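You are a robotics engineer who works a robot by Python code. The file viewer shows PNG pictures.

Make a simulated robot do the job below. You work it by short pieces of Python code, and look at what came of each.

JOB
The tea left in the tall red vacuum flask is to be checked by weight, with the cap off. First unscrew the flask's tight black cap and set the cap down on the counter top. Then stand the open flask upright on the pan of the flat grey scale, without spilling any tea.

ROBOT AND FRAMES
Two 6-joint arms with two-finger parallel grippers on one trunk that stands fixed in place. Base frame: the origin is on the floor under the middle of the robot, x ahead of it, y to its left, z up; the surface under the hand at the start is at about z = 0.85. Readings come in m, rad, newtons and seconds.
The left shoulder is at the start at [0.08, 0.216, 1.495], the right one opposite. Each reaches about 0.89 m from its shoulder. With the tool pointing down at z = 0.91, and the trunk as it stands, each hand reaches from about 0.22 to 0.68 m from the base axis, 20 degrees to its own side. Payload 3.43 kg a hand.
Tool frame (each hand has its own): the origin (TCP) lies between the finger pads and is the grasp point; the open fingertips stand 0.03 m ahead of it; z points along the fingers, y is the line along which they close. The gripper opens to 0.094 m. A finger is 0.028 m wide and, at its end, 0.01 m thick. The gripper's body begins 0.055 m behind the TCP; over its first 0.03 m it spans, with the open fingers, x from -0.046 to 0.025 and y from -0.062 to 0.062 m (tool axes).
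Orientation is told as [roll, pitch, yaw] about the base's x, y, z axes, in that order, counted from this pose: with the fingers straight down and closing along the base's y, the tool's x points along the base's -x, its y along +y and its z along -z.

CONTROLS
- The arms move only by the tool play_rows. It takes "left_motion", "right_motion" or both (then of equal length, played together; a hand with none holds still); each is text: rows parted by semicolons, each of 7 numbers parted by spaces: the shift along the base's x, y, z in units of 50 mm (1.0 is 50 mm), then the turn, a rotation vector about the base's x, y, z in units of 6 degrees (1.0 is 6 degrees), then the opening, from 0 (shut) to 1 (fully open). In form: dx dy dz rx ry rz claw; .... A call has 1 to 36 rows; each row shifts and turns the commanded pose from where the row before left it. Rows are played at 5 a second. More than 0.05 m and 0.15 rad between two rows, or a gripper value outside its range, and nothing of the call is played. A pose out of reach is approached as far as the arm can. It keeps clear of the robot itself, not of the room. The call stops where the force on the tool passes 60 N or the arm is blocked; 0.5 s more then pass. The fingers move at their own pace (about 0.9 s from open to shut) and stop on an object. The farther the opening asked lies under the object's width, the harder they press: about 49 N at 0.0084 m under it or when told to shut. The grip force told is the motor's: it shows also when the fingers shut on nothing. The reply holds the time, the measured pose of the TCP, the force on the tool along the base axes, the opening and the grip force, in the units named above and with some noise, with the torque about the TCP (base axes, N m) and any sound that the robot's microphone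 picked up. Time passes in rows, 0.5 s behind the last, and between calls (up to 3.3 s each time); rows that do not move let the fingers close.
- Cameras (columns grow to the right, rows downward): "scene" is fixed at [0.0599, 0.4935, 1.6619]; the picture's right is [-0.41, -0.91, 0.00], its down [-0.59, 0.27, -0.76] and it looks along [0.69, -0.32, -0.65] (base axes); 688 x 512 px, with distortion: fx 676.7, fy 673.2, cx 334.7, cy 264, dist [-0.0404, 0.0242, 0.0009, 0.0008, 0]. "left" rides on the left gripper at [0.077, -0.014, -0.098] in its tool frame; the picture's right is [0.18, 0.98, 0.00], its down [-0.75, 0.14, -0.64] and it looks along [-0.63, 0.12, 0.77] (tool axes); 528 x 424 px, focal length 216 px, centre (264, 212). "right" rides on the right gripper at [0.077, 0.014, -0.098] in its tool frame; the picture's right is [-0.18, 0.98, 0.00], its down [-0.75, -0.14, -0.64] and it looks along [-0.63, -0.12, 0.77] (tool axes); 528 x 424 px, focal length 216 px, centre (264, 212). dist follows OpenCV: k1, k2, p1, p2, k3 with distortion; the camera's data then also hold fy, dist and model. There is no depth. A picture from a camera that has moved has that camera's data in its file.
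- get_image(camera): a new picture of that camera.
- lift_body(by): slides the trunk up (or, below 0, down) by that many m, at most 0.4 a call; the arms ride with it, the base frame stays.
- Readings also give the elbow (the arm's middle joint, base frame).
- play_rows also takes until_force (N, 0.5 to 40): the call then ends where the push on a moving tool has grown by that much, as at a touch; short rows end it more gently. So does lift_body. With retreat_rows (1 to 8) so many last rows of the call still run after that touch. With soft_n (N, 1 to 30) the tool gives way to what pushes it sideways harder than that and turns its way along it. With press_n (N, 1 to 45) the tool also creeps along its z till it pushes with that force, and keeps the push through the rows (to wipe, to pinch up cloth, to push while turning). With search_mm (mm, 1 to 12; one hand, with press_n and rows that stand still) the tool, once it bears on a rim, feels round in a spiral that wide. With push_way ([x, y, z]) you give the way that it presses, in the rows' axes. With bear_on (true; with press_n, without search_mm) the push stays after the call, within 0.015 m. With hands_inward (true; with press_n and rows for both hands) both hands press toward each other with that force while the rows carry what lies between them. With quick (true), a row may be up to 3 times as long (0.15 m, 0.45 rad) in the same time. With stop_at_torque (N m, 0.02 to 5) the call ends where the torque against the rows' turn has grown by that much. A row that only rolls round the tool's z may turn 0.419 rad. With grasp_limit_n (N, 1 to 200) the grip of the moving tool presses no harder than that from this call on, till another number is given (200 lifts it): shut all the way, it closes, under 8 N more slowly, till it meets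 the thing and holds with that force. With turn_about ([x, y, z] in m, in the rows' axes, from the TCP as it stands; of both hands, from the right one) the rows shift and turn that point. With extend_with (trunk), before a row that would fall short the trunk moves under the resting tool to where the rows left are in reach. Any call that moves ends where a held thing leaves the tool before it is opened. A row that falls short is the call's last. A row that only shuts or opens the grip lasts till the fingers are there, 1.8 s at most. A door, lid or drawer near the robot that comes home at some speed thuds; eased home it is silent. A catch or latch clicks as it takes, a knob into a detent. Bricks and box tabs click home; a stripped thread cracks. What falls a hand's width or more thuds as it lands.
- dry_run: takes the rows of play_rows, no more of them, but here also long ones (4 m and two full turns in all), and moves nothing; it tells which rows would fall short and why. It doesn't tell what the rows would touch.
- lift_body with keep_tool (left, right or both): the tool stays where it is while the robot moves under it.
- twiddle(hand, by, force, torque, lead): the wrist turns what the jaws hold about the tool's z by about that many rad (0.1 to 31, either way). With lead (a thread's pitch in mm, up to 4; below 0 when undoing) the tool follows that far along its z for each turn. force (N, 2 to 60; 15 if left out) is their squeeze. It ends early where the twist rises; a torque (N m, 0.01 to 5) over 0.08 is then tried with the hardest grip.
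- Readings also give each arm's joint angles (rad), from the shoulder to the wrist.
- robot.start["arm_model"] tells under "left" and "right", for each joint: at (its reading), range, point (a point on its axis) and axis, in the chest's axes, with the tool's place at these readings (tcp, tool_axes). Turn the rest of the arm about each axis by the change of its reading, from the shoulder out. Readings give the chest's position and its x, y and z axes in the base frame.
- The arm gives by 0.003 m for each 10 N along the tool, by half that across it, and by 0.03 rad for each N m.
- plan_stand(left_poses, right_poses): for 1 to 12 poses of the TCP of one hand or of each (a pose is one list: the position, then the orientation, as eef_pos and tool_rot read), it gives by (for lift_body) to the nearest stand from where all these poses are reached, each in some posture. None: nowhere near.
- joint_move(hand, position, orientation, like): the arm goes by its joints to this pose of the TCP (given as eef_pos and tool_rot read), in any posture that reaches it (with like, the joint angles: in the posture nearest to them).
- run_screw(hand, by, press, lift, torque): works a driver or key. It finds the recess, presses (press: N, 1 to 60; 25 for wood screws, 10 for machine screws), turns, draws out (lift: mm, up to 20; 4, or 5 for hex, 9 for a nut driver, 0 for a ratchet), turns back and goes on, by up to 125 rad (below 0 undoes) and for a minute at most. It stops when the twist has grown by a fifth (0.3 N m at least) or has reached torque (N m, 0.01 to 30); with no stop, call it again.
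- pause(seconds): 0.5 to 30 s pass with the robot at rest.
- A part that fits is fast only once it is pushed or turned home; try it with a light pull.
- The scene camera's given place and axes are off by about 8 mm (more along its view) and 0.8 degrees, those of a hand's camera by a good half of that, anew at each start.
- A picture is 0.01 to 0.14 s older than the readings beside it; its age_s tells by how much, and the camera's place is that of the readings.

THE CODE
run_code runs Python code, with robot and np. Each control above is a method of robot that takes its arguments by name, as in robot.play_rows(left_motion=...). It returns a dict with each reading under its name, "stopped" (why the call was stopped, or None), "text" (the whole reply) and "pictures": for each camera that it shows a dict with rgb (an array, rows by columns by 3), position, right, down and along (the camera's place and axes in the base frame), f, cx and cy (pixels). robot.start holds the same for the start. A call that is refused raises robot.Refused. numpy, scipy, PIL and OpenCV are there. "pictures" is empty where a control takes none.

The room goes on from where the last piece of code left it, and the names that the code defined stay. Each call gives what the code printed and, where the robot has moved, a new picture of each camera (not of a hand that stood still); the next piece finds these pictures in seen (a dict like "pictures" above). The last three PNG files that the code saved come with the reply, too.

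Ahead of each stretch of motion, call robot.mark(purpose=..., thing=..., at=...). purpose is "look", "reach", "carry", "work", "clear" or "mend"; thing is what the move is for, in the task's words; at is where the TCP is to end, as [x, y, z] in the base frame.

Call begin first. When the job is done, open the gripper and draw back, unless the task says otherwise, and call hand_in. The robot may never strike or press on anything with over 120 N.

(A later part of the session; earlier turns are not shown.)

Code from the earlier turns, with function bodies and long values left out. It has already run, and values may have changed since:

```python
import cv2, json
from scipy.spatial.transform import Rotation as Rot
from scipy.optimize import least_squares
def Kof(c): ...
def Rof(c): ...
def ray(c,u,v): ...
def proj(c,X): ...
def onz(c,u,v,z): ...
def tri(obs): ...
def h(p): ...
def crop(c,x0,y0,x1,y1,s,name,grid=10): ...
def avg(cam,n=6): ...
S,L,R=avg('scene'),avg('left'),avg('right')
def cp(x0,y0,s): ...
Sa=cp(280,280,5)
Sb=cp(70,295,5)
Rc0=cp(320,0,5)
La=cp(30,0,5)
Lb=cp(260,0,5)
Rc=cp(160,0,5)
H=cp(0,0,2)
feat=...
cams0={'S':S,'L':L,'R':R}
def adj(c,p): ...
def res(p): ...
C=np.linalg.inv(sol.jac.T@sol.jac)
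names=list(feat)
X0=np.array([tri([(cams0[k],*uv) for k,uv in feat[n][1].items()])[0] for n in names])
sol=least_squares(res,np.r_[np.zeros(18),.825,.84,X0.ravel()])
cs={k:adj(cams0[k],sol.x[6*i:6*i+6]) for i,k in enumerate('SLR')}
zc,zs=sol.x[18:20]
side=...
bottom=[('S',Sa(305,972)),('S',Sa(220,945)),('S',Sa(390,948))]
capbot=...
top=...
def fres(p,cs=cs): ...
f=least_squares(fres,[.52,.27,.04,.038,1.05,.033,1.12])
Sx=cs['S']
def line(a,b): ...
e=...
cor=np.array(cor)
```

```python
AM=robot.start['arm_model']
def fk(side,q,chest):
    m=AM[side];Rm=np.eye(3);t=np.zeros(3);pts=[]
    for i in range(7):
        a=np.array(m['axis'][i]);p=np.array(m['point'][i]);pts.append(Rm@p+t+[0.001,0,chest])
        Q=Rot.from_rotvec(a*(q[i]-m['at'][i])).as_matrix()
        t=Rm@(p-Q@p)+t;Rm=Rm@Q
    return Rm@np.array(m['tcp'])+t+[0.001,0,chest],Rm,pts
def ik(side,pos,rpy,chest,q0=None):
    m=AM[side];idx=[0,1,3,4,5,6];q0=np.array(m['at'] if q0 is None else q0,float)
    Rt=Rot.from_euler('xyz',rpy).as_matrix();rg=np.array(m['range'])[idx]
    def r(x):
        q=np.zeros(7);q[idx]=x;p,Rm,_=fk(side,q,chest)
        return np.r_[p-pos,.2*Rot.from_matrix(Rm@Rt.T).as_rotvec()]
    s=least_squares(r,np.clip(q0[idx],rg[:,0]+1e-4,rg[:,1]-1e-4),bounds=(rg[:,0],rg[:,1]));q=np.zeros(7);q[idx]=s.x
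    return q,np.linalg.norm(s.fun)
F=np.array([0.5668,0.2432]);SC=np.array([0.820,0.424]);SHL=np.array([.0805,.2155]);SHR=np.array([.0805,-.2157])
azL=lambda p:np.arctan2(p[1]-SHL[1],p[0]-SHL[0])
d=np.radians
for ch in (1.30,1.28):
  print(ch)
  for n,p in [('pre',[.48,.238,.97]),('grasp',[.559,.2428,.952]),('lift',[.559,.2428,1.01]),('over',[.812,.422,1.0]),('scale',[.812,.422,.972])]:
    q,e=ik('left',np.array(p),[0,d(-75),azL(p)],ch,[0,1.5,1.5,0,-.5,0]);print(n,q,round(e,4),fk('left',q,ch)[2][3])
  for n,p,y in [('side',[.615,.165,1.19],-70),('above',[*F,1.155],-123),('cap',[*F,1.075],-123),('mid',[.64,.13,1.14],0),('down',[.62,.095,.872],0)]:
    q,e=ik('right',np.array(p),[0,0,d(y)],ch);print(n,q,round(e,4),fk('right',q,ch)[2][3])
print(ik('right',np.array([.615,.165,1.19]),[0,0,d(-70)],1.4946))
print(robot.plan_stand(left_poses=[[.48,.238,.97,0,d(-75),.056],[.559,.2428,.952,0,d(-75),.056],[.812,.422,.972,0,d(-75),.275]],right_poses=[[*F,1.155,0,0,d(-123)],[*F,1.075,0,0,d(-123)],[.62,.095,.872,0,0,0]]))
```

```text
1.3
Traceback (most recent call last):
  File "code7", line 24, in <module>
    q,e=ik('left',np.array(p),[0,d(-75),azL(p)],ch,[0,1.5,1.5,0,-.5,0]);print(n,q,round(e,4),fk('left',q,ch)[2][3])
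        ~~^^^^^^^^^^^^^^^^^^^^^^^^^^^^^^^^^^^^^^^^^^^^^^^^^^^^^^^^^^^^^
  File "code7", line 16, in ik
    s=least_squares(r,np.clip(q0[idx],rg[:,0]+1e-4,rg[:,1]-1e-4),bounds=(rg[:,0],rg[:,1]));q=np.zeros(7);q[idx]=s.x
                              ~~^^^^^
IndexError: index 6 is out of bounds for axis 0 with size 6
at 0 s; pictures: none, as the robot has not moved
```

```python
for ch in (1.30,1.28):
  print(ch)
  for n,p in [('pre',[.48,.238,.97]),('grasp',[.559,.2428,.952]),('lift',[.559,.2428,1.01]),('over',[.812,.422,1.0]),('scale',[.812,.422,.972])]:
    q,e=ik('left',np.array(p),[0,d(-75),azL(p)],ch,[0,1.5,0,1.5,0,-.5,0]);print(n,q,round(e,4),fk('left',q,ch)[2][3])
  for n,p,y in [('side',[.615,.165,1.19],-70),('above',[*F,1.155],-123),('cap',[*F,1.075],-123),('mid',[.64,.13,1.14],0),('down',[.62,.095,.872],0)]:
    q,e=ik('right',np.array(p),[0,0,d(y)],ch);print(n,q,round(e,4),fk('right',q,ch)[2][3])
print(ik('right',np.array([.615,.165,1.19]),[0,0,d(-70)],1.4946))
print(robot.plan_stand(left_poses=[[.48,.238,.97,0,d(-75),.056],[.559,.2428,.952,0,d(-75),.056],[.812,.422,.972,0,d(-75),.275]],right_poses=[[*F,1.155,0,0,d(-123)],[*F,1.075,0,0,d(-123)],[.62,.095,.872,0,0,0]]))
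```

```text
1.3
pre [ 0.056  -0.4079  0.      2.3155 -0.0003 -0.5986  0.0009] 0.0 [-0.0291  0.2094  0.9528]
grasp [ 0.0568 -0.1875  0.      2.0874 -0.0001 -0.5909  0.0008] 0.0 [0.0494 0.2138 0.9372]
lift [ 0.0569 -0.1353  0.      2.2298 -0.0001 -0.7855  0.0007] 0.0 [0.0684 0.2148 0.9361]
over [ 0.2752  0.6291  0.      1.1322  0.0002 -0.4523  0.0004] 0.0 [0.3147 0.2816 1.029 ]
scale [ 0.2752  0.6258  0.      1.0502  0.0003 -0.3671  0.0003] 0.0 [0.3138 0.2814 1.0282]
side [-0.6192  1.4734  0.      0.5084 -0.0004 -2.0071  1.841 ] 0.0101 [ 0.3772 -0.0043  1.3019]
above [-0.7566  1.3784  0.      0.6022  0.     -1.9813  2.9036] 0.0 [0.3444 0.0333 1.2673]
cap [-0.7566  1.2428  0.      0.637   0.0001 -1.8805  2.9036] 0.0 [0.3387 0.028  1.2186]
mid [-0.5537  1.3189  0.      0.6806 -0.0002 -2.0071  0.5539] 0.0055 [ 0.387  -0.0263  1.2458]
down [-0.5228  0.8827  0.      0.7358 -0.0001 -1.6184  0.523 ] 0.0 [ 0.3435 -0.0642  1.0987]
1.28
pre [ 0.056  -0.3915  0.      2.3695 -0.0002 -0.669   0.0009] 0.0 [-0.0234  0.2097  0.9311]
grasp [ 0.0568 -0.1734  0.      2.1391 -0.0001 -0.6567  0.0008] 0.0 [0.0546 0.2141 0.9168]
lift [ 0.0569 -0.109   0.      2.2734 -0.0001 -0.8554  0.0007] 0.0 [0.078  0.2154 0.9159]
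over [ 0.2752  0.6361  0.      1.1826  0.0002 -0.5098  0.0004] 0.0 [0.3165 0.2821 1.0107]
scale [ 0.2752  0.6273  0.      1.1102  0.0002 -0.4285  0.0004] 0.0 [0.3142 0.2815 1.0086]
side [-0.6192  1.5306  0.      0.4501 -0.0004 -2.0071  1.841 ] 0.0095 [ 0.3767 -0.0047  1.3027]
above [-0.7566  1.4235  0.      0.5689  0.     -1.9931  2.9036] 0.0 [0.3452 0.0341 1.2637]
cap [-0.7566  1.2707  0.      0.6412  0.0001 -1.9127  2.9036] 0.0 [0.3403 0.0295 1.2085]
mid [-0.5537  1.3801  0.      0.6126 -0.0002 -2.0071  0.5538] 0.0077 [ 0.3892 -0.0249  1.2479]
down [-0.5228  0.8791  0.      0.8055 -0.0001 -1.6844  0.523 ] 0.0 [ 0.3429 -0.0646  1.0776]
(array([-0.6192,  1.09  ,  0.    ,  0.7059, -0.0004, -1.7963,  1.8411]), np.float64(1.9513052299684666e-09))
{'stopped': None, 'text': 'by: None', 'by': None, 'pictures': {}}
at 0 s; pictures: scene
```

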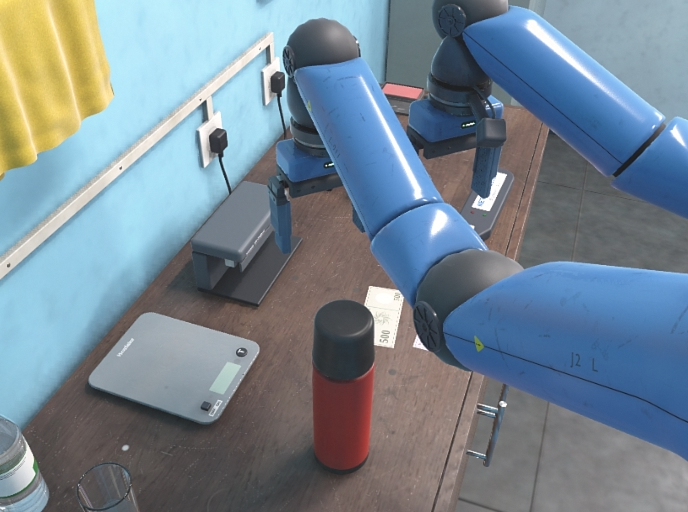

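```python
for p in [[.44,.238,.97,0,d(-75),.056],[.48,.238,.97,0,d(-75),.056],[.559,.2428,.952,0,d(-75),.056],[.812,.422,.972,0,d(-75),.275]]:
    print('L',p[:3],robot.plan_stand(left_poses=[p])['text'])
for p in [[*F,1.155,0,0,d(-123)],[*F,1.155,0,0,0],[*F,1.075,0,0,d(-123)],[*F,1.075,0,0,0],[.62,.095,.872,0,0,0]]:
    print('R',p,robot.plan_stand(right_poses=[p])['text'])
```

```text
L [0.44, 0.238, 0.97] by: 0.0
L [0.48, 0.238, 0.97] by: 0.0
L [0.559, 0.2428, 0.952] by: -0.1
L [0.812, 0.422, 0.972] by: -0.4
R [np.float64(0.5668), np.float64(0.2432), 1.155, 0, 0, np.float64(-2.1467549799530254)] by: None
R [np.float64(0.5668), np.float64(0.2432), 1.155, 0, 0, 0] by: None
R [np.float64(0.5668), np.float64(0.2432), 1.075, 0, 0, np.float64(-2.1467549799530254)] by: None
R [np.float64(0.5668), np.float64(0.2432), 1.075, 0, 0, 0] by: None
R [0.62, 0.095, 0.872, 0, 0, 0] by: -0.3
at 0 s; pictures: scene
```

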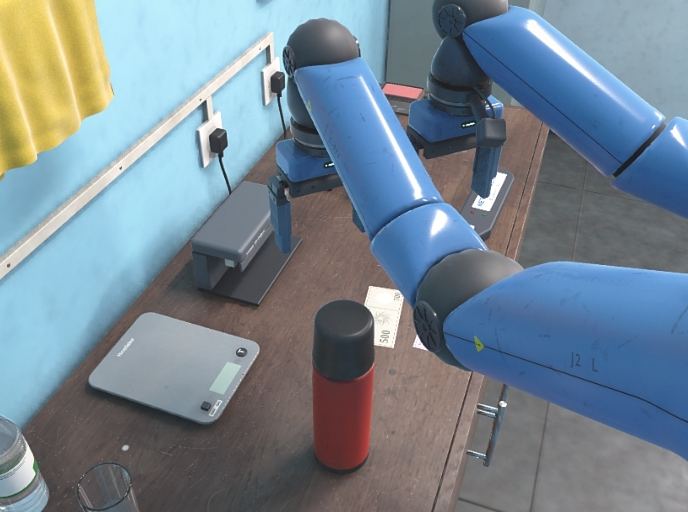

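```python
def RM(rpy): return Rot.from_euler('xyz',rpy)
def rows(poses,start):
    out=[];p0,R0=start
    for p,Rr,g in poses:
        dp=(np.array(p)-p0)/.05;dr=(Rr*R0.inv()).as_rotvec()/d(6)
        out.append(' '.join(f'{v:.4f}' for v in [*dp,*dr,g]));p0,R0=np.array(p),Rr
    return '; '.join(out)
st=robot.start
cur={s:(np.array(st[s+'_eef_pos']),RM(st[s+'_tool_rot'])) for s in('left','right')}
for r_ in (.65,.669,.678,.69):
  for z in (1.27,1.35):
    p=[SHR[0]+r_,SHR[1],z]
    print(r_,z,robot.dry_run(right_motion=rows([(p,RM([0,0,0]),1)],cur['right']))['text'],robot.plan_stand(right_poses=[[*p,0,0,0]])['text'])
Lp=[([.44,.236,1.165],RM([0,d(-75),.056]),1),([.559,.243,1.147],RM([0,d(-75),.056]),1),([.559,.243,1.147],RM([0,d(-75),.056]),.83)]
Rp=[([.63,.12,1.3],RM([0,0,d(-70)]),1),([*F,1.35],RM([0,0,d(-123)]),1),([*F,1.27],RM([0,0,d(-123)]),1)]
for y in (-40,40,120,200): Rp.append(([*F,1.27],RM([0,0,d(y)]),.8));Lp.append(Lp[-1])
print(robot.dry_run(left_motion=rows(Lp,cur['left']),right_motion=rows(Rp,cur['right']))['text'])
print(robot.dry_run(left_motion=rows(Lp[:2]+[([.812,.422,.972+.195],RM([0,d(-75),.275]),.8)],cur['left']))['text'])
```

```text
0.65 1.27 right hand would fall short: row 1 (row 1: joint 5 at its end (1 is at the shoulder); short by 0.29 m and 0.0 rad; another posture of the arm reaches the last pose; with extend_with the robot looks for a place from which the rows are in reach) by: None
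0.65 1.35 right hand would fall short: row 1 (row 1: joint 5 at its end (1 is at the shoulder); short by 0.323 m and 0.0 rad; the last pose is in reach with the trunk moved by -0.15 m; with extend_with the robot looks for a place from which the rows are in reach) by: None
0.669 1.27 right hand would fall short: row 1 (row 1: joint 5 at its end (1 is at the shoulder); short by 0.284 m and 0.0 rad; another posture of the arm reaches the last pose; with extend_with the robot looks for a place from which the rows are in reach) by: None
0.669 1.35 right hand would fall short: row 1 (row 1: joint 5 at its end (1 is at the shoulder); short by 0.325 m and 0.0 rad; another posture of the arm reaches the last pose; with extend_with the robot looks for a place from which the rows are in reach) by: None
0.678 1.27 right hand would fall short: row 1 (row 1: joint 5 at its end (1 is at the shoulder); short by 0.287 m and 0.0 rad; another posture of the arm reaches the last pose; with extend_with the robot looks for a place from which the rows are in reach) by: None
0.678 1.35 right hand would fall short: row 1 (row 1: joint 5 at its end (1 is at the shoulder); short by 0.327 m and 0.0 rad; another posture of the arm reaches the last pose; with extend_with the robot looks for a place from which the rows are in reach) by: None
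0.69 1.27 right hand would fall short: row 1 (row 1: the arm is stretched; short by 0.009 m and 0.0 rad; no clear posture reaches the last pose from here; it does with the tool turned by [0.367, -0.367, 0.0] rad about the base axes; with extend_with the robot looks for a place from which the rows are in reach) by: None
0.69 1.35 right hand would fall short: row 1 (row 1: joint 5 at its end (1 is at the shoulder); short by 0.325 m and 0.0 rad; no clear posture reaches the last pose from here; it does with the tool turned by [0.367, -0.367, 0.0] rad about the base axes; with extend_with the robot looks for a place from which the rows are in reach) by: None
right hand would fall short: row 1, 2 (row 1: joint 5 at its end (1 is at the shoulder); short by 0.077 m and 0.96 rad; the last pose is in reach with the trunk moved by -0.15 m; with extend_with the robot looks for a place from which the rows are in reach)
every row is in reach
at 0 s; pictures: scene
```

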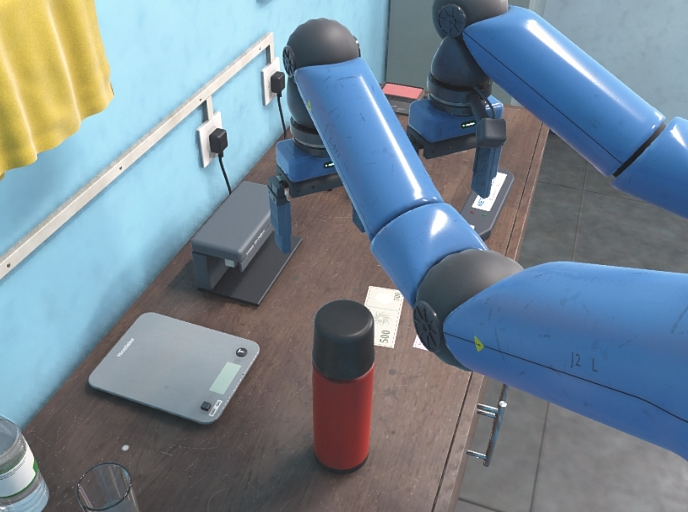

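```python
D=.17;ch=1.4946-D
arc=lambda r,a,z:np.array([SHR[0]+r*np.cos(a),SHR[1]+r*np.sin(a),z])
rF=np.linalg.norm(F-SHR);aF=np.arctan2(*(F-SHR)[::-1]);print(rF,aF)
for r_,z in [(.66,1.15),(.664,1.155),(.667,1.16)]:
    p=arc(r_,.6,z);print(p,ik('right',p,[0,0,d(-90)],1.4946),ik('right',p,[0,0,d(-90)],ch))
up=np.array([0,0,D])
RL=RM([0,d(-75),.056])
Lp=[([.45,.2365,1.17],RL,1),([.45,.2365,1.17],RL,1),([.559,.243,.95+D],RL,1),([.559,.243,.95+D],RL,.83)]
Rp=[(arc(.664,.6,1.155),RM([0,0,d(-90)]),1),(arc(.664,.6,1.155)+up,RM([0,0,d(-90)]),1),([*F,1.155+D],RM([0,0,d(-123)]),1),([*F,1.075+D],RM([0,0,d(-123)]),1)]
for y in (-40,40,120,205): Rp.append(([*F,1.075+D],RM([0,0,d(y)]),.8))
Rp+=[([*F,1.16+D],RM([0,0,d(205)]),.8),(arc(.668,.58,1.15)+up,RM([0,0,d(170)]),.8),(np.array([.62,.095,1.0])+up,RM([0,0,d(120)]),.8),(np.array([.62,.095,.86])+up,RM([0,0,d(110)]),.8)]
while len(Lp)<len(Rp):Lp.append(Lp[-1])
for p in ([.559,.243,1.0],[.812,.422,1.0],[.812,.422,.96]):
    Lp.append((np.array(p)+up,RM([0,d(-75),azL(p)]),.8));Rp.append(Rp[-2])
print(robot.dry_run(left_motion=rows(Lp,cur['left']),right_motion=rows(Rp,cur['right']))['text'])
for p,r_,g in Lp[-3:]:print(ik('left',p,r_.as_euler('xyz'),1.4946,[0,.5,0,1.5,0,-.5,0]))
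```

```text
0.6686380934406893 0.7564177055200021
[0.6252 0.157  1.15  ] (array([-0.6003,  1.1058,  0.    ,  0.548 , -0.0003, -1.6544,  2.1713]), np.float64(2.3965697662958213e-09)) (array([-0.6003,  1.2746,  0.    ,  0.7312, -0.0003, -2.0071,  2.1712]), np.float64(0.0007668726880807687))
[0.6285 0.1592 1.155 ] (array([-0.6003,  1.1406,  0.    ,  0.4914, -0.0003, -1.6326,  2.1713]), np.float64(6.020536560485242e-13)) (array([-0.6003,  1.3008,  0.    ,  0.6909, -0.0003, -1.9923,  2.1712]), np.float64(5.211251820861504e-10))
[0.631  0.1609 1.16  ] (array([-0.6003,  1.1703,  0.    ,  0.4452, -0.0003, -1.616 ,  2.1713]), np.float64(1.0657553156215198e-10)) (array([-0.6003,  1.3281,  0.    ,  0.648 , -0.0003, -1.9766,  2.1712]), np.float64(4.8395532679738924e-09))
every row is in reach
(array([ 0.0573, -0.1706,  0.    ,  2.1476, -0.0001, -0.668 ,  0.0008]), np.float64(6.765407180326816e-15))
(array([ 0.2752,  0.6258,  0.    ,  1.0609,  0.0003, -0.3777,  0.0003]), np.float64(7.496413174048915e-15))
(array([ 0.2752,  0.6362,  0.    ,  0.917 ,  0.0004, -0.2442,  0.0002]), np.float64(3.8403665683179706e-11))
at 0 s; pictures: scene
```

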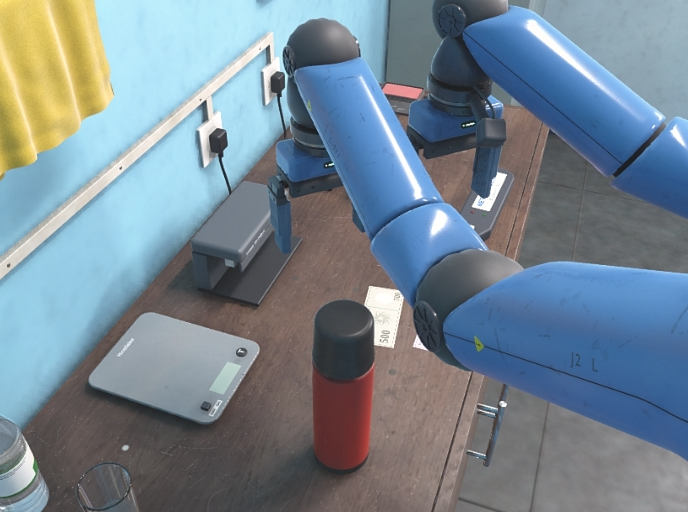

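```python
from scipy.spatial import cKDTree
from scipy.interpolate import CubicSpline, PchipInterpolator
def ease(t): t=np.clip(t,0,1);return t*t*(3-2*t)
def bez(pts,s):
    p=np.array(pts,float)
    while len(p)>1:p=p[:-1]*(1-s)+p[1:]*s
    return p[0]
def box(x,y,z,h=.008): 
    return np.stack(np.meshgrid(*[np.linspace(a,b,max(2,int((b-a)/h)+1)) for a,b in(x,y,z)]),-1).reshape(-1,3)
HAND=np.vstack([box((-.014,.014),(.047,.062),(-.055,.03)),box((-.014,.014),(-.062,-.047),(-.055,.03)),box((-.046,.025),(-.062,.062),(-.085,-.055)),box((-.048,.048),(-.062,.062),(-.25,-.085)),box((.05,.105),(-.035,.035),(-.135,-.08))])
def hp(p,Rr): return Rr.apply(HAND*[-1,1,-1])+p
def dflask(pts,c=F,top=1.104):
    return np.min(np.hypot(np.maximum(np.linalg.norm(pts[:,:2]-c,axis=1)-.04,0),np.maximum(pts[:,2]-top,0)))
N=30;Lp=[];Rp=[]
for i in range(1,N+1):
    s=ease(i/16);u=ease((i-7)/23)
    Lp.append((bez([cur['left'][0],[.6,.245,1.175],[.48,.24,1.18],[.43,.2353,1.145]],s),RM([0,d(-75)*s,.0568*s]),1))
    a0=np.arctan2(*(cur['right'][0][:2]-SHR)[::-1]);r0=np.linalg.norm(cur['right'][0][:2]-SHR)
    Rp.append((arc(r0+(rF-r0)*u,a0+(aF-a0)*u,cur['right'][0][2]+(1.175-cur['right'][0][2])*u),RM([0,0,d(-123)*u]),1))
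    a,b=hp(*Lp[-1][:2]),hp(*Rp[-1][:2])
    print(i,round(cKDTree(a).query(b)[0].min(),3),round(dflask(a),3),round(dflask(b),3),end=' | ')
lm,rm=rows(Lp,cur['left']),rows(Rp,cur['right'])
print(robot.dry_run(left_motion=lm,right_motion=rm)['text'])
print(ik('right',Rp[-1][0],[0,0,d(-123)],1.4946),ik('right',Rp[-1][0],[0,0,d(-123)],ch))
```

```text
1 0.018 0.072 0.112 | 2 0.02 0.067 0.112 | 3 0.024 0.059 0.112 | 4 0.028 0.049 0.112 | 5 0.032 0.041 0.112 | 6 0.035 0.037 0.112 | 7 0.046 0.036 0.112 | 8 0.065 0.037 0.111 | 9 0.073 0.04 0.109 | 10 0.086 0.047 0.106 | 11 0.103 0.057 0.103 | 12 0.122 0.066 0.099 | 13 0.136 0.074 0.096 | 14 0.141 0.079 0.093 | 15 0.141 0.082 0.09 | 16 0.128 0.083 0.087 | 17 0.111 0.083 0.083 | 18 0.094 0.083 0.079 | 19 0.08 0.083 0.074 | 20 0.071 0.083 0.063 | 21 0.067 0.083 0.056 | 22 0.063 0.083 0.052 | 23 0.059 0.083 0.049 | 24 0.058 0.083 0.047 | 25 0.063 0.083 0.046 | 26 0.064 0.083 0.044 | 27 0.059 0.083 0.043 | 28 0.055 0.083 0.042 | 29 0.052 0.083 0.042 | 30 0.051 0.083 0.042 | every row is in reach
(array([-0.7566,  1.1807,  0.    ,  0.4705,  0.0001, -1.6519,  2.9036]), np.float64(2.5327159206126067e-11)) (array([-0.7566,  1.3688,  0.    ,  0.6082,  0.    , -1.9777,  2.9036]), np.float64(8.874242547531975e-11))
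at 0 s; pictures: scene
```

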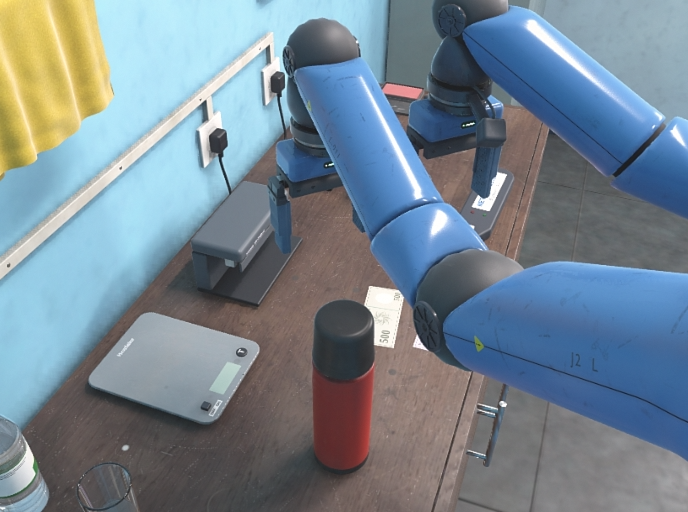

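```python
robot.mark(purpose='reach',thing='tall red vacuum flask (left hand) and its black cap (right hand)',at=[.43,.235,1.145])
r=robot.play_rows(left_motion=lm,right_motion=rm);print(r['text'])
cur={'left':Lp[-1][:2],'right':Rp[-1][:2]}
```

```text
time_s: 6.5
left_eef_pos: [0.4274, 0.2363, 1.1446]
left_tool_rot: [-0.014, -1.309, 0.067]
left_wrist_force: [-0.4, -0.1, 0.6]
left_wrist_torque: [0.0, -0.04, -0.02]
left_width: 0.0941
left_grasp_force: 0.1
left_joint angles: [0.065, -0.581, 0.0, 2.354, 0.028, -0.463, -0.024]
left_elbow: [-0.0851, 0.2047, 1.1722]
right_eef_pos: [0.5669, 0.2435, 1.1749]
right_tool_rot: [0.0, -0.001, -2.151]
right_wrist_force: [-0.2, 0.4, -0.1]
right_wrist_torque: [-0.02, 0.03, 0.01]
right_width: 0.0937
right_grasp_force: 0.1
right_joint angles: [-0.756, 1.171, 0.0, 0.494, 0.002, -1.665, 2.906]
right_elbow: [0.335, 0.0215, 1.3889]
left joints allow a turn about the tool's z of: [2.967, -2.967]
right joints allow a turn about the tool's z of: [0.0, -5.76]
trunk travel left (down, up): [-0.826, 0.014]
chest position: [0.0008, -0.0001, 1.4946]
chest axes: [[1.0, 0.0, -0.0002], [0.0, 1.0, -0.0001], [0.0002, 0.0001, 1.0]]
at 6 s; pictures: scene, right, left
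```

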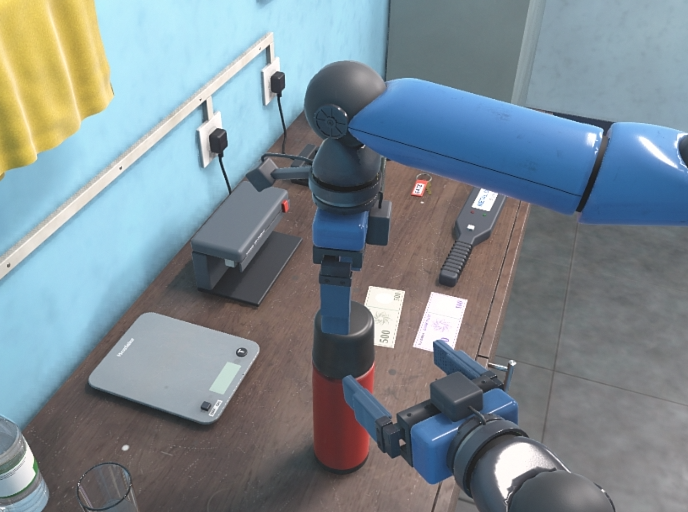

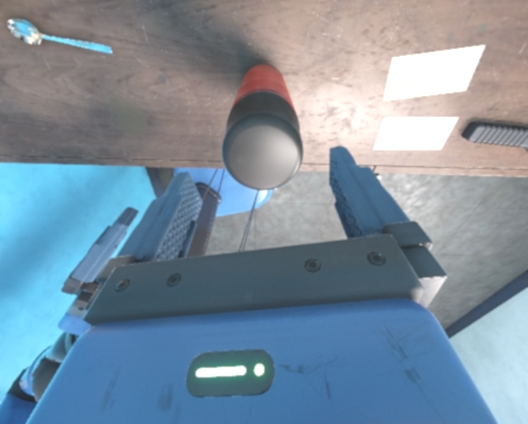

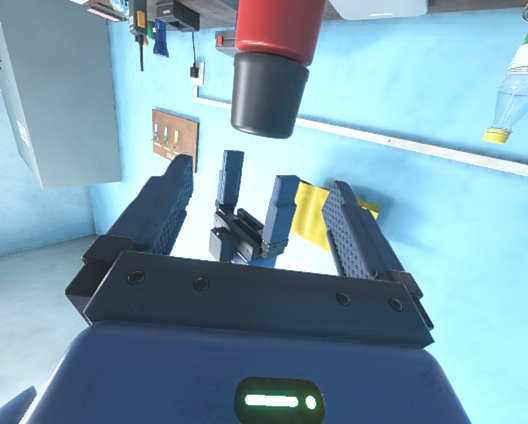

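```python
r1=r
S1,L1,R1=avg('scene'),avg('left'),avg('right')
crop(L1,200,0,340,150,7,'a.png');crop(R1,200,50,330,200,7,'b.png');crop(L1,200,140,320,275,7,'c.png')
print('spoon',onz(R1,15,25,zc),onz(R1,110,50,zc))
```

```text
spoon [0.3471 0.569  0.8342] [0.4212 0.4553 0.8342]
at 6 s; pictures: a.png, b.png, c.png
```

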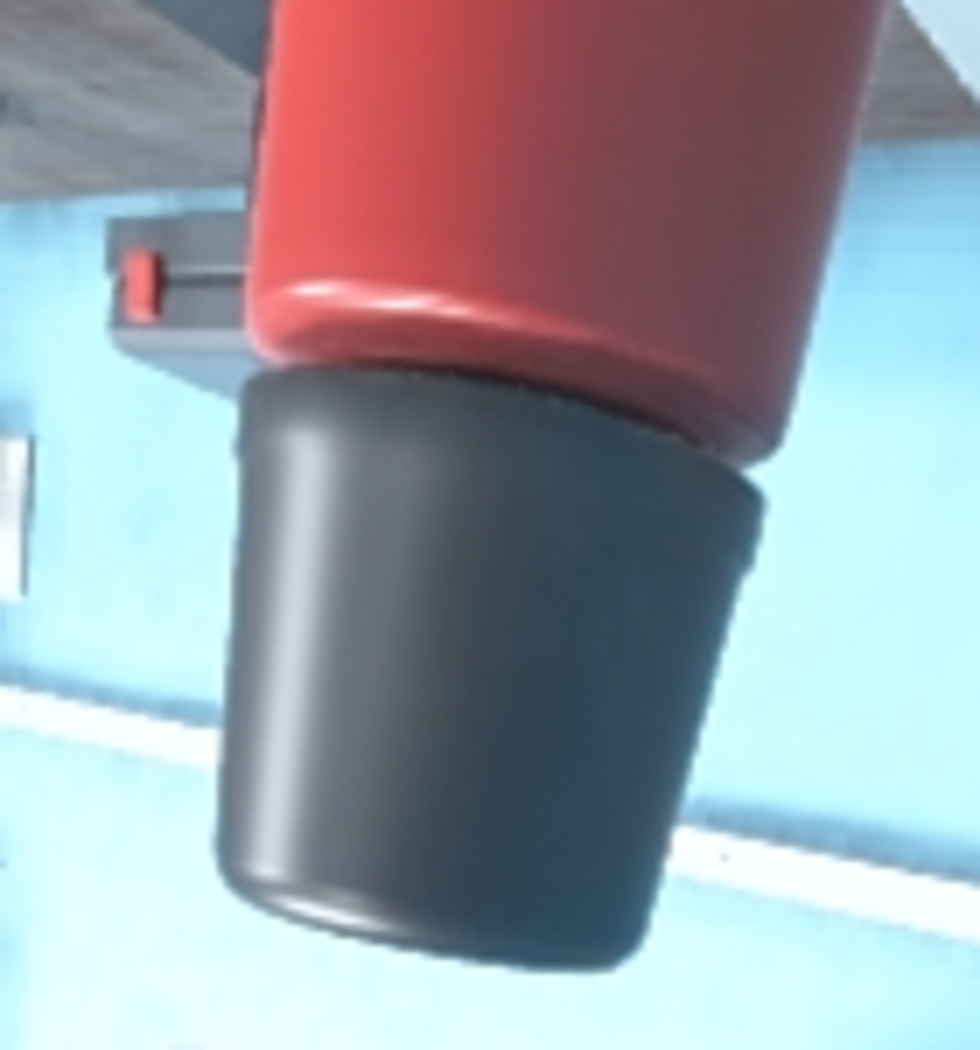

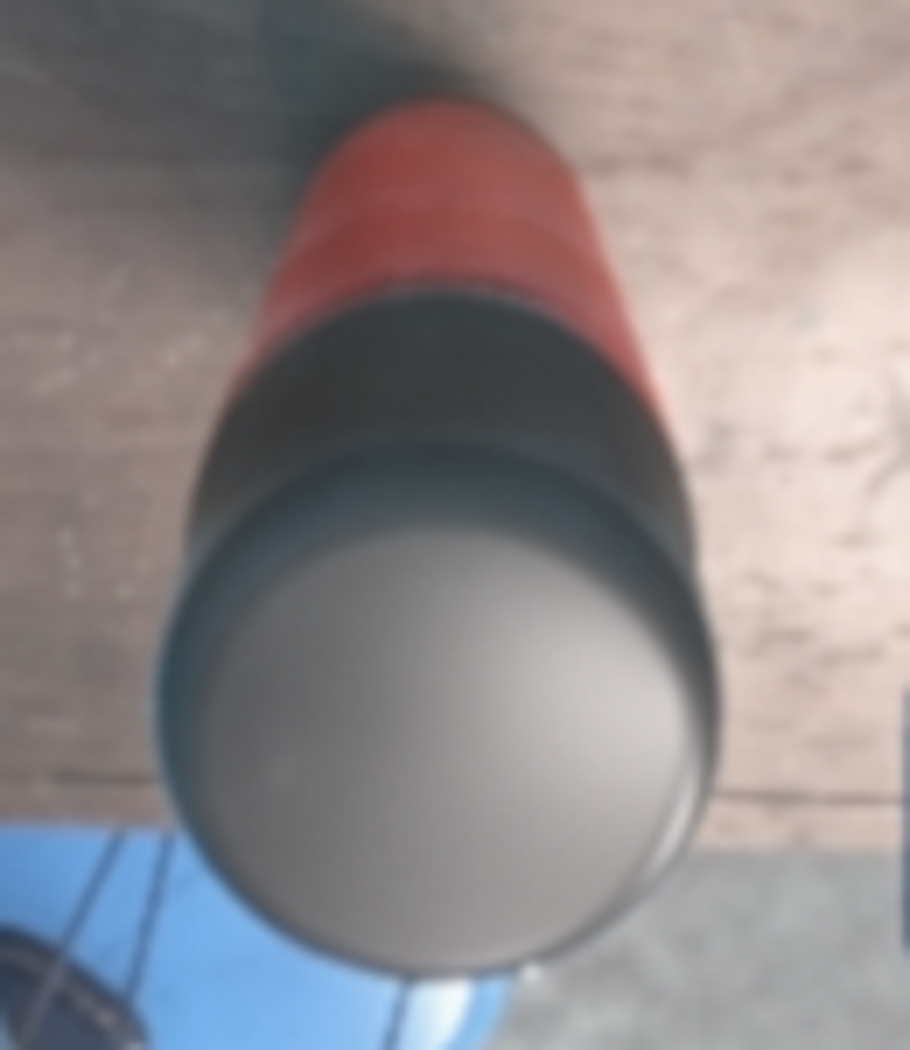

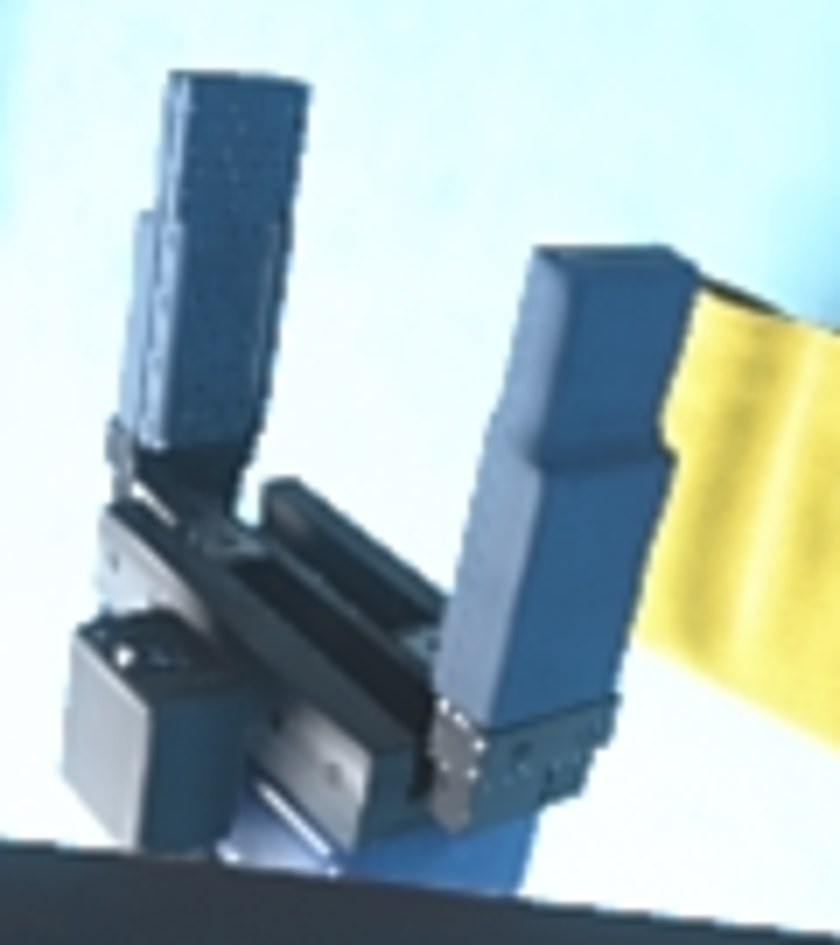

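```python
A1=cp(200,0,7);B1=cp(200,50,7);C1=cp(200,140,7)
def adjc(c,p):
    M=Rof(c).T; return adj(c,np.r_[M@p[:3],M@p[3:]])
views={'S':(S,0),'L':(L,1),'R':(R,2),'L1':(L1,1),'R1':(R1,2)}
capsil=top+[('S',Sa(168,270)),('S',Sa(471,280))]+[('L1',A1(*u)) for u in[(231,600),(221,760),(216,850),(300,927),(450,959),(580,972),(650,905),(695,740),(730,615)]]+[('R1',B1(*u)) for u in[(154,720),(180,835),(260,930),(350,972),(600,930),(690,835),(722,715),(707,620),(168,620)]]
bodysil=side+[('L1',A1(*u)) for u in[(270,30),(247,280),(803,370),(850,180)]]+[('R1',B1(*u)) for u in[(285,250),(250,350),(600,230),(640,350)]]
cb=capbot+[('L1',A1(*u)) for u in[(330,367),(450,375),(600,408),(690,444)]]+[('R1',B1(440,292))]
def sd_round(rho,z,rfun,z0,z1,f):
    a=rho-(rfun(z)-f);b=np.maximum(z-(z1-f),(z0+f)-z)
    return np.hypot(np.maximum(a,0),np.maximum(b,0))+np.minimum(np.maximum(a,b),0)-f
def sil(c,uv,cen,*args):
    o,dd=ray(c,*uv);t0=(np.array([*cen,1.0])-o)@dd;X=o+np.outer(t0+np.linspace(-.22,.22,2200),dd)
    return sd_round(np.linalg.norm(X[:,:2]-cen,axis=1),X[:,2],*args).min()
feat['n5c'][1]['R1']=(391.5,57);feat['n5b'][1]['R1']=(485.5,44);feat['n5a'][1]['R1']=(383.5,100.5);feat['n5d'][1]['R1']=(467,90.5)
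feat['n1b'][1]['R1']=(382.5,116.5);feat['n1c'][1]['R1']=(459,116.5);feat['n1d'][1]['R1']=(442.5,149.5)
pr=np.array(r1['right_eef_pos']);Rr=RM(r1['right_tool_rot'])
tips=[pr+Rr.apply([0,s*.0469,-.03]) for s in(1,-1)]
print(proj(L1,tips),C1(250,78),C1(600,246))
def res2(p,show=False):
    cv={k:adjc(c,p[6*i:6*i+6]) for k,(c,i) in views.items()}
    zc,zs=p[18:20];x,y,rb,ra,rt,z1,z2,fl,rl=p[20:29];X=p[29:].reshape(-1,3);r=[];cen=np.array([x,y])
    for i in range(3):
        s=1 if i==0 else .55
        r+=list(p[6*i:6*i+3]/(.005*s))+list(p[6*i+3:6*i+6]/(np.radians(.5)*s))
    for n,xx in zip(names,X):
        pl,ob=feat[n]
        for k,uv in ob.items(): r+=list((proj(cv[k],xx)[0]-uv)/(.8 if k=='R1' else .4))
        if pl: r.append((xx[2]-(zc if pl=='c' else zs))/.0005)
    q=[sil(cv[k],uv,cen,lambda z:ra+(rt-ra)*(z-z1)/(z2-z1),z1,z2,fl)/.0005 for k,uv in capsil]
    q+=[sil(cv[k],uv,cen,lambda z:rb,zc,z1,.003)/.0006 for k,uv in bodysil+bottom]
    th=np.linspace(0,2*np.pi,1500);ring=np.c_[x+rl*np.cos(th),y+rl*np.sin(th),z1+0*th]
    for k,uv in cb:
        o,dd=ray(cv[k],*uv);q.append((np.linalg.norm(onz(cv[k],*uv,z1)[:2]-cen)-rl)*abs(dd[2])/.0007)
    q+=list((proj(cv['L1'],tips)-[C1(250,78),C1(600,246)]).ravel()/1.)
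    if show:print(np.round(q,1))
    return np.array(r+q)
s2=least_squares(res2,np.r_[np.zeros(18),zc,zs,*F,.039,.038,.036,1.037,1.102,.005,.038,sol.x[20:]],loss='soft_l1',f_scale=2,x_scale=.001,max_nfev=25)
print(s2.cost,s2.x[:18].reshape(3,6),s2.x[18:29]);res2(s2.x,True);print(np.sqrt(np.diag(np.linalg.inv(s2.jac.T@s2.jac)))[18:29])
```

```text
[[237.3963 148.2088]
 [286.9349 169.8746]] (235.28571428571428, 150.71428571428572) (285.2857142857143, 174.71428571428572)
74.48494045591397 [[ 0.0049 -0.0043  0.017   0.0034  0.0066 -0.0056]
 [ 0.002  -0.0067 -0.0024 -0.0062 -0.0019 -0.0042]
 [ 0.0026 -0.0021 -0.0007 -0.0099  0.0047 -0.0057]] [0.8453 0.8641 0.5653 0.2402 0.0378 0.0363 0.0336 1.0382 1.1129 0.0105
 0.0344]
[-1.3 -0.5 -1.1 -0.9 -1.1 -0.3  0.2  0.5 -0.1 -0.4  0.7  2.8  3.4  1.3
  1.1  0.2 -0.4  0.2  0.8 -0.1 -0.1 -1.5 -1.  -0.4 -0.2  1.   1.2  0.2
 -1.3 -0.3  0.1 -0.1 -0.2  0.1  0.7  0.6  0.4  1.5  1.9 -0.1 -0.5 -0.9
  0.2  0.  -0.7 -0.1 -0.4 -1.9  0.3 -0.8 -0.2 -0.1 -0.  -2.3 -1.  -1.8
  0.7  0.4 -0.7 -0.6  1.2 -0.3  0.7  0.7  1.   1.  -4.7 -4.5  0.3  0.9
  1.4  1.6  0.   0.8]
[0.0019 0.0019 0.0005 0.0004 0.0002 0.0007 0.0004 0.0007 0.0006 0.0018
 0.0004]
at 6 s; pictures: none, as the robot has not moved
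```

```python
own={'L':('left',[La(812,780),Lb(378,903)]),'R':('right',[Rc(140,862),Rc(850,742)])}
def owntips(k,tx,tz):
    s=own[k][0];return [np.array(st[s+'_eef_pos'])+RM(st[s+'_tool_rot']).apply([-tx,sg*.047,-tz]) for sg in(-1,1)]
for k in own: print(proj(views[k][0],owntips(k,.014,.03)),own[k][1])
def res3(p,show=False):
    global tips
    tx,tz=p[-2:];tips=[pr+Rr.apply([0,s*.0469,-tz]) for s in(1,-1)]
    r=list(res2(p[:-2],show));q=[(tx-.013)/.002,(tz-.03)/.004]
    for k in own:
        c,i=views[k];q+=list((proj(adjc(c,p[6*i:6*i+6]),owntips(k,tx,tz))-own[k][1]).ravel()/1.)
    if show:print(np.round(q,1),np.round(r[:18],1))
    return np.array(r+q)
s3=least_squares(res3,np.r_[s2.x,.013,.028],loss='soft_l1',f_scale=2,x_scale=.001,max_nfev=25)
print(s3.cost,s3.x[:18].reshape(3,6),s3.x[18:29],s3.x[-2:]);res3(s3.x,True)
for c,s,rr in[(L,'left',st),(L1,'left',r1),(R,'right',st),(R1,'right',r1)]:
    Q=RM(rr[s+'_tool_rot']).inv();print(Q.apply(c['position']-rr[s+'_eef_pos']),Q.apply(c['along']))
```

```text
[[191.771  151.296 ]
 [334.5475 175.5754]] [(192.0, 155.6), (335.2, 180.2)]
[[191.7641 174.045 ]
 [333.2825 149.6954]] [(187.6, 172.0), (329.6, 148.0)]
81.57166777493484 [[ 0.0053 -0.0038  0.0162  0.0036  0.0062 -0.0053]
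 [ 0.0015 -0.0065 -0.0022 -0.0052 -0.0009 -0.0033]
 [ 0.0022 -0.0026 -0.0006 -0.0102  0.0052 -0.0052]] [0.8447 0.8635 0.5652 0.2402 0.0378 0.036  0.0339 1.0381 1.1131 0.0121
 0.0346] [0.0165 0.0311]
[-1.3 -0.4 -1.  -0.9 -1.  -0.5  0.2  0.5 -0.2 -0.1  1.1  3.1  3.6  1.3
  1.1  0.5 -0.4  0.8  0.8 -0.3  0.  -2.2 -1.4 -0.5  0.   1.1  1.1 -0.
 -1.8 -0.7 -0.3 -0.4  0.1  0.1  0.8  0.7  0.4  1.4  1.8 -0.1 -0.5 -0.7
  0.3  0.2 -1.  -0.5 -0.3 -1.7  0.4 -0.8 -0.2 -0.  -0.1 -2.1 -0.9 -1.7
  0.6  0.3 -0.7 -0.7  1.  -0.3  0.7  0.7  1.   1.1 -4.7 -4.5  0.3  1.
  1.6  0.8  0.5 -0.3]
[ 1.8  0.3 -0.9  1.  -2.6  0.5 -1.1 -0.8 -1.2 -0.4] [ 1.1 -0.8  3.2  0.4  0.7 -0.6  0.6 -2.3 -0.8 -1.1 -0.2 -0.7  0.8 -0.9
 -0.2 -2.1  1.1 -1.1]
[-0.0789 -0.0132  0.0974] [ 0.6318  0.1166 -0.7662]
[-0.0759 -0.0147  0.0979] [ 0.6323  0.1154 -0.7662]
[-0.0781  0.0149  0.0991] [ 0.6305 -0.1186 -0.7671]
[-0.0757  0.014   0.0986] [ 0.6318 -0.1194 -0.7658]
at 6 s; pictures: none, as the robot has not moved
```

```python
def rays(c,uvs):
    p=cv2.undistortPoints(np.array(uvs,float).reshape(-1,1,2),Kof(c),np.array(c.get('dist',np.zeros(5)),float))[:,0]
    r=np.c_[p,np.ones(len(p))]@Rof(c);return np.array(c['position']),r/np.linalg.norm(r,axis=1)[:,None]
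def make(views):
  hv=[k for k in views if k!='S']
  def res4(p,show=False):
    nv=6*len(hv);pv=p[-nv:].reshape(-1,6)
    cv={k:adjc(c,p[6*i:6*i+6]+(pv[hv.index(k)] if k in hv else 0)) for k,(c,i) in views.items()}
    zc,zs=p[18:20];x,y,rb,ra,rt,z1,z2,fl,rl,tx,tz=p[20:31];X=p[31:-nv].reshape(-1,3);r=[];cen=np.array([x,y])
    for i in range(3):
        s=1 if i==0 else .55
        r+=list(p[6*i:6*i+3]/(np.array([.005,.005,.009])*s))+list(p[6*i+3:6*i+6]/(np.radians(.5)*s))
    r+=list((pv/[.0007,.0007,.0007,.0015,.0015,.0015]).ravel())+[(tx-.014)/.002,(tz-.03)/.002,(fl-.006)/.001]
    for n,xx in zip(names,X):
        pl,ob=feat[n]
        for k,uv in ob.items(): r+=list((proj(cv[k],xx)[0]-uv)/(.8 if k=='R1' else .4))
        if pl: r.append((xx[2]-(zc if pl=='c' else zs))/.0005)
    q=[sil(cv[k],uv,cen,lambda z:ra+(rt-ra)*(z-z1)/(z2-z1),z1,z2,fl)/.0005 for k,uv in capsil]
    q+=[sil(cv[k],uv,cen,lambda z:rb,zc,z1,.003)/.0006 for k,uv in bodysil+bottom]
    q+=[sil(cv[k],uv,cen,lambda z:rl,z1,z1+.012,.003)/.0006 for k,uv in cb]
    q+=list((proj(cv['L1'],[pr+Rr.apply([0,s*.0469,-tz]) for s in(1,-1)])-[C1(250,78),C1(600,246)]).ravel()/1.5)
    for k in own:
        s=own[k][0];c=views[k][0];Q=RM(st[s+'_tool_rot']);tcp=c['position']-Q.apply([-.077,-.014 if s=='left' else .014,.098])
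        q+=list((proj(adjc(c,p[6*views[k][1]:6*views[k][1]+6]),[tcp+Q.apply([-tx,sg*.047,-tz]) for sg in(-1,1)])-own[k][1]).ravel()/1.)
    if show:print(np.round(r[:18+nv],1),'\n',np.round(q,1))
    return np.array(r+q)
  return res4
res4=make(views)
s4=least_squares(res4,np.r_[s3.x[:27],.006,.038,.014,.03,s3.x[29:-2],np.zeros(24)],loss='soft_l1',f_scale=2,x_scale=.001,max_nfev=20)
print(s4.cost,s4.x[:18].reshape(3,6),s4.x[18:31]);res4(s4.x,True);print(np.sqrt(np.diag(np.linalg.inv(s4.jac.T@s4.jac)))[18:31])
```

```text
41.479296016239374 [[ 0.0032 -0.0062  0.0218  0.0044  0.0087 -0.0033]
 [ 0.0007 -0.0043 -0.004  -0.0041  0.0013 -0.0001]
 [ 0.0028 -0.0002 -0.0028 -0.0088  0.0029 -0.0028]] [0.8526 0.871  0.5654 0.2408 0.0377 0.0366 0.0334 1.0476 1.1137 0.006
 0.0367 0.0147 0.0286]
[ 0.6 -1.2  2.4  0.5  1.  -0.4  0.3 -1.6 -0.8 -0.8  0.3 -0.   1.  -0.1
 -0.6 -1.8  0.6 -0.6 -0.9  0.2 -0.6 -0.3 -0.3 -0.   0.4 -0.4  0.2 -0.5
  1.4  0.2  0.7  0.  -0.1 -0.1  0.4  0.1  0.   0.  -0.3  0.1 -1.  -0.3] 
 [ 0.2  0.3 -0.1 -1.2 -1.1  0.5  0.5  0.8  0.2  0.5 -0.5  0.5  0.7  0.4
  0.6  0.1  0.1 -0.1  0.5  0.  -0.8 -0.4 -0.4 -0.2 -0.4  0.5  0.7 -0.1
 -1.7 -0.6  0.2 -0.  -0.2 -0.5  0.1  0.1  0.   1.   1.4  0.1 -0.1 -0.2
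  0.6  0.   0.6  1.2 -0.2 -1.9  0.3 -0.8 -0.7 -0.7 -0.6  0.5  0.9 -0.1
  0.3 -0.7  0.4 -0.5 -0.3  0.7  0.1 -0.1 -0.6 -0.7 -0.1  0.2 -0.2 -0.1
  0.7  1.1 -0.4  0.2  1.2  0.2 -1.  -0.8 -0.1  0.1 -0.1  0.1]
[0.0019 0.0019 0.0006 0.0006 0.0002 0.0005 0.0003 0.0009 0.0011 0.0009
 0.0004 0.0007 0.0013]
at 6 s; pictures: none, as the robot has not moved
```

```python
F=s4.x[20:22].copy();zc,zs=s4.x[18:20]
robot.mark(purpose='reach',thing='tall red vacuum flask',at=[.43,.235,.985])
r2=robot.lift_body(by=-.16,keep_tool='right');print(r2['text'])
S2,L2,R2=avg('scene'),avg('left'),avg('right')
crop(L2,180,0,370,270,4,'a.png')
```

```text
time_s: 9.5
left_eef_pos: [0.4282, 0.2363, 0.9867]
left_tool_rot: [-0.01, -1.311, 0.063]
left_wrist_force: [-0.9, -0.6, 0.1]
left_wrist_torque: [0.0, -0.02, -0.02]
left_width: 0.0941
left_grasp_force: 0.0
left_joint angles: [0.066, -0.581, 0.0, 2.353, 0.03, -0.461, -0.028]
left_elbow: [-0.0899, 0.2052, 1.012]
right_eef_pos: [0.5656, 0.2426, 1.1763]
right_tool_rot: [-0.003, 0.0, -2.149]
right_wrist_force: [-0.5, 1.3, 0.1]
right_wrist_torque: [0.0, 0.0, 0.05]
right_width: 0.0937
right_grasp_force: 0.3
right_joint angles: [-0.756, 1.344, 0.0, 0.634, 0.002, -1.977, 2.904]
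right_elbow: [0.3429, 0.032, 1.2901]
trunk travel left (down, up): [-0.666, 0.174]
chest position: [0.0004, -0.0004, 1.335]
chest axes: [[1.0, 0.0, -0.0002], [0.0, 1.0, -0.0001], [0.0002, 0.0001, 1.0]]
at 9 s; pictures: scene, left, a.png
```

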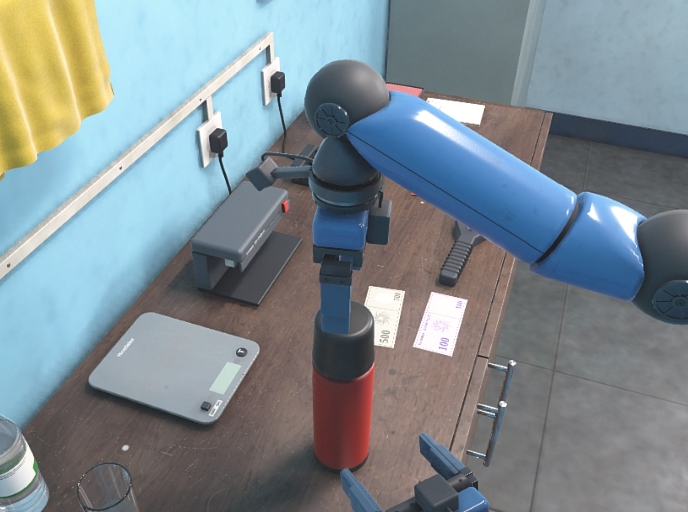

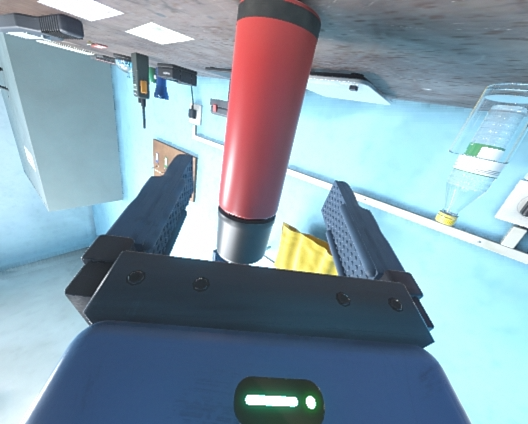

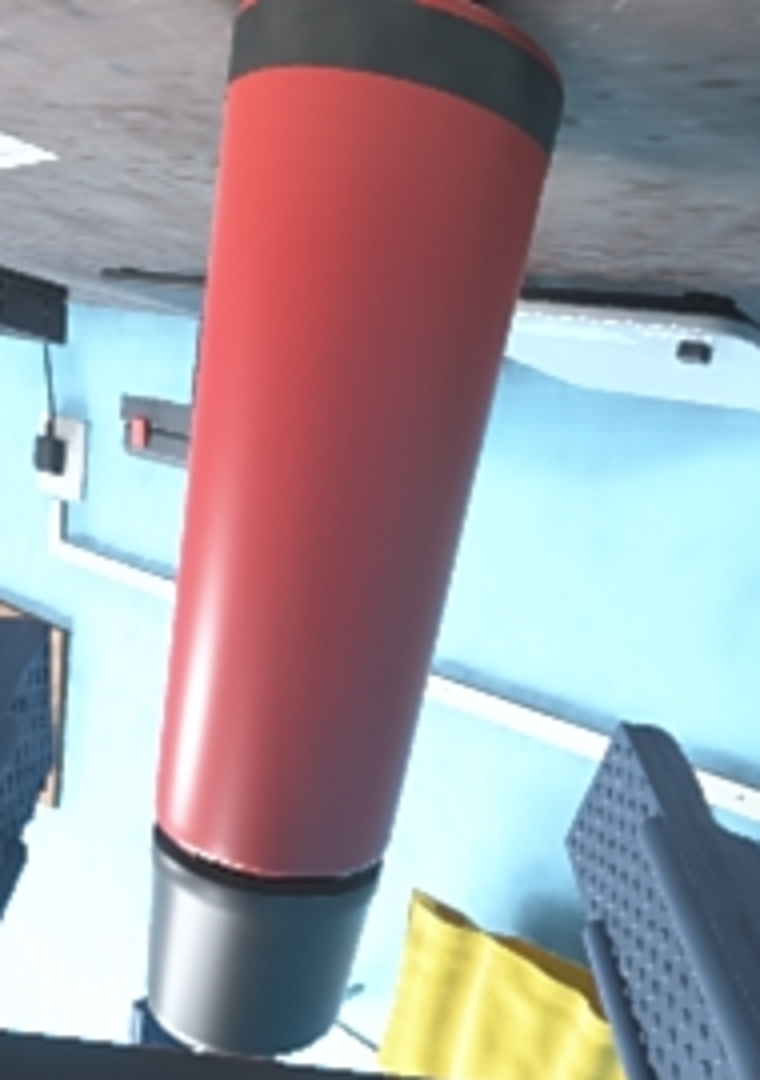

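```python
A2=cp(180,0,4)
views['L2']=(L2,1)
bodysil+= [('L2',A2(*u)) for u in[(221,150),(180,550),(160,770),(536,220),(475,480),(397,800)]]
capsil+=[('L2',A2(*u)) for u in[(149,960),(356,950),(290,1052)]]
bottom+=[('L2',A2(500,14))]
res4=make(views)
s5=least_squares(res4,np.r_[s4.x,np.zeros(6)],loss='soft_l1',f_scale=2,x_scale=.001,max_nfev=15)
print(s5.cost,s5.x[18:31])
F=s5.x[20:22].copy();zc,zs=s5.x[18:20];CO=s5.x[:18].reshape(3,6)
for rr in (st,r1,r2):
  for s in('left','right'):
    p,Rm,_=fk(s,rr[s+'_joint angles'],rr['chest position'][2]);print(s,p,rr[s+'_eef_pos'],Rot.from_matrix(Rm).as_euler('xyz'))
cur={'left':(np.array([.4285,.236,.9853]),cur['left'][1]),'right':(np.array([.5665,.2431,1.1753]),cur['right'][1])}
aL=azL(F);uL=np.array([np.cos(aL),np.sin(aL)])
GL=np.array([*(F-.007*uL),.963]);GR=np.array([*F,1.088]);N=12;Lp=[];Rp=[]
for i in range(1,N+1):
    s=ease(i/N)
    Lp.append((bez([cur['left'][0],GL-[*(.06*uL),0],GL],s),RM([0,d(-75),.0568+(aL-.0568)*s]),1))
    Rp.append((bez([cur['right'][0],GR+[0,0,.06],GR+[0,0,.03],GR],s),cur['right'][1],1))
lm,rm=rows(Lp,cur['left']),rows(Rp,cur['right'])
print(robot.dry_run(left_motion=lm,right_motion=rm)['text'])
```

```text
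44.78399836452297 [0.8515 0.8701 0.5655 0.2407 0.0377 0.0367 0.0334 1.0476 1.1138 0.006
 0.0368 0.0146 0.0283]
left [0.6826 0.2155 1.1711] [0.6838, 0.2152, 1.1699] [ 0.0002  0.001  -0.0006]
right [0.6341 0.0745 1.2145] [0.6334, 0.0746, 1.2132] [0.0001 0.0002 0.0003]
left [0.4285 0.2357 1.1464] [0.4274, 0.2363, 1.1446] [-0.0139 -1.3102  0.0665]
right [0.5663 0.2427 1.176 ] [0.5669, 0.2435, 1.1749] [-0.0017  0.0012 -2.1496]
left [0.4286 0.2358 0.9867] [0.4282, 0.2363, 0.9867] [-0.0065 -1.3112  0.059 ]
right [0.5663 0.2427 1.1767] [0.5656, 0.2426, 1.1763] [-0.0013  0.0021 -2.147 ]
every row is in reach
at 9 s; pictures: scene
```

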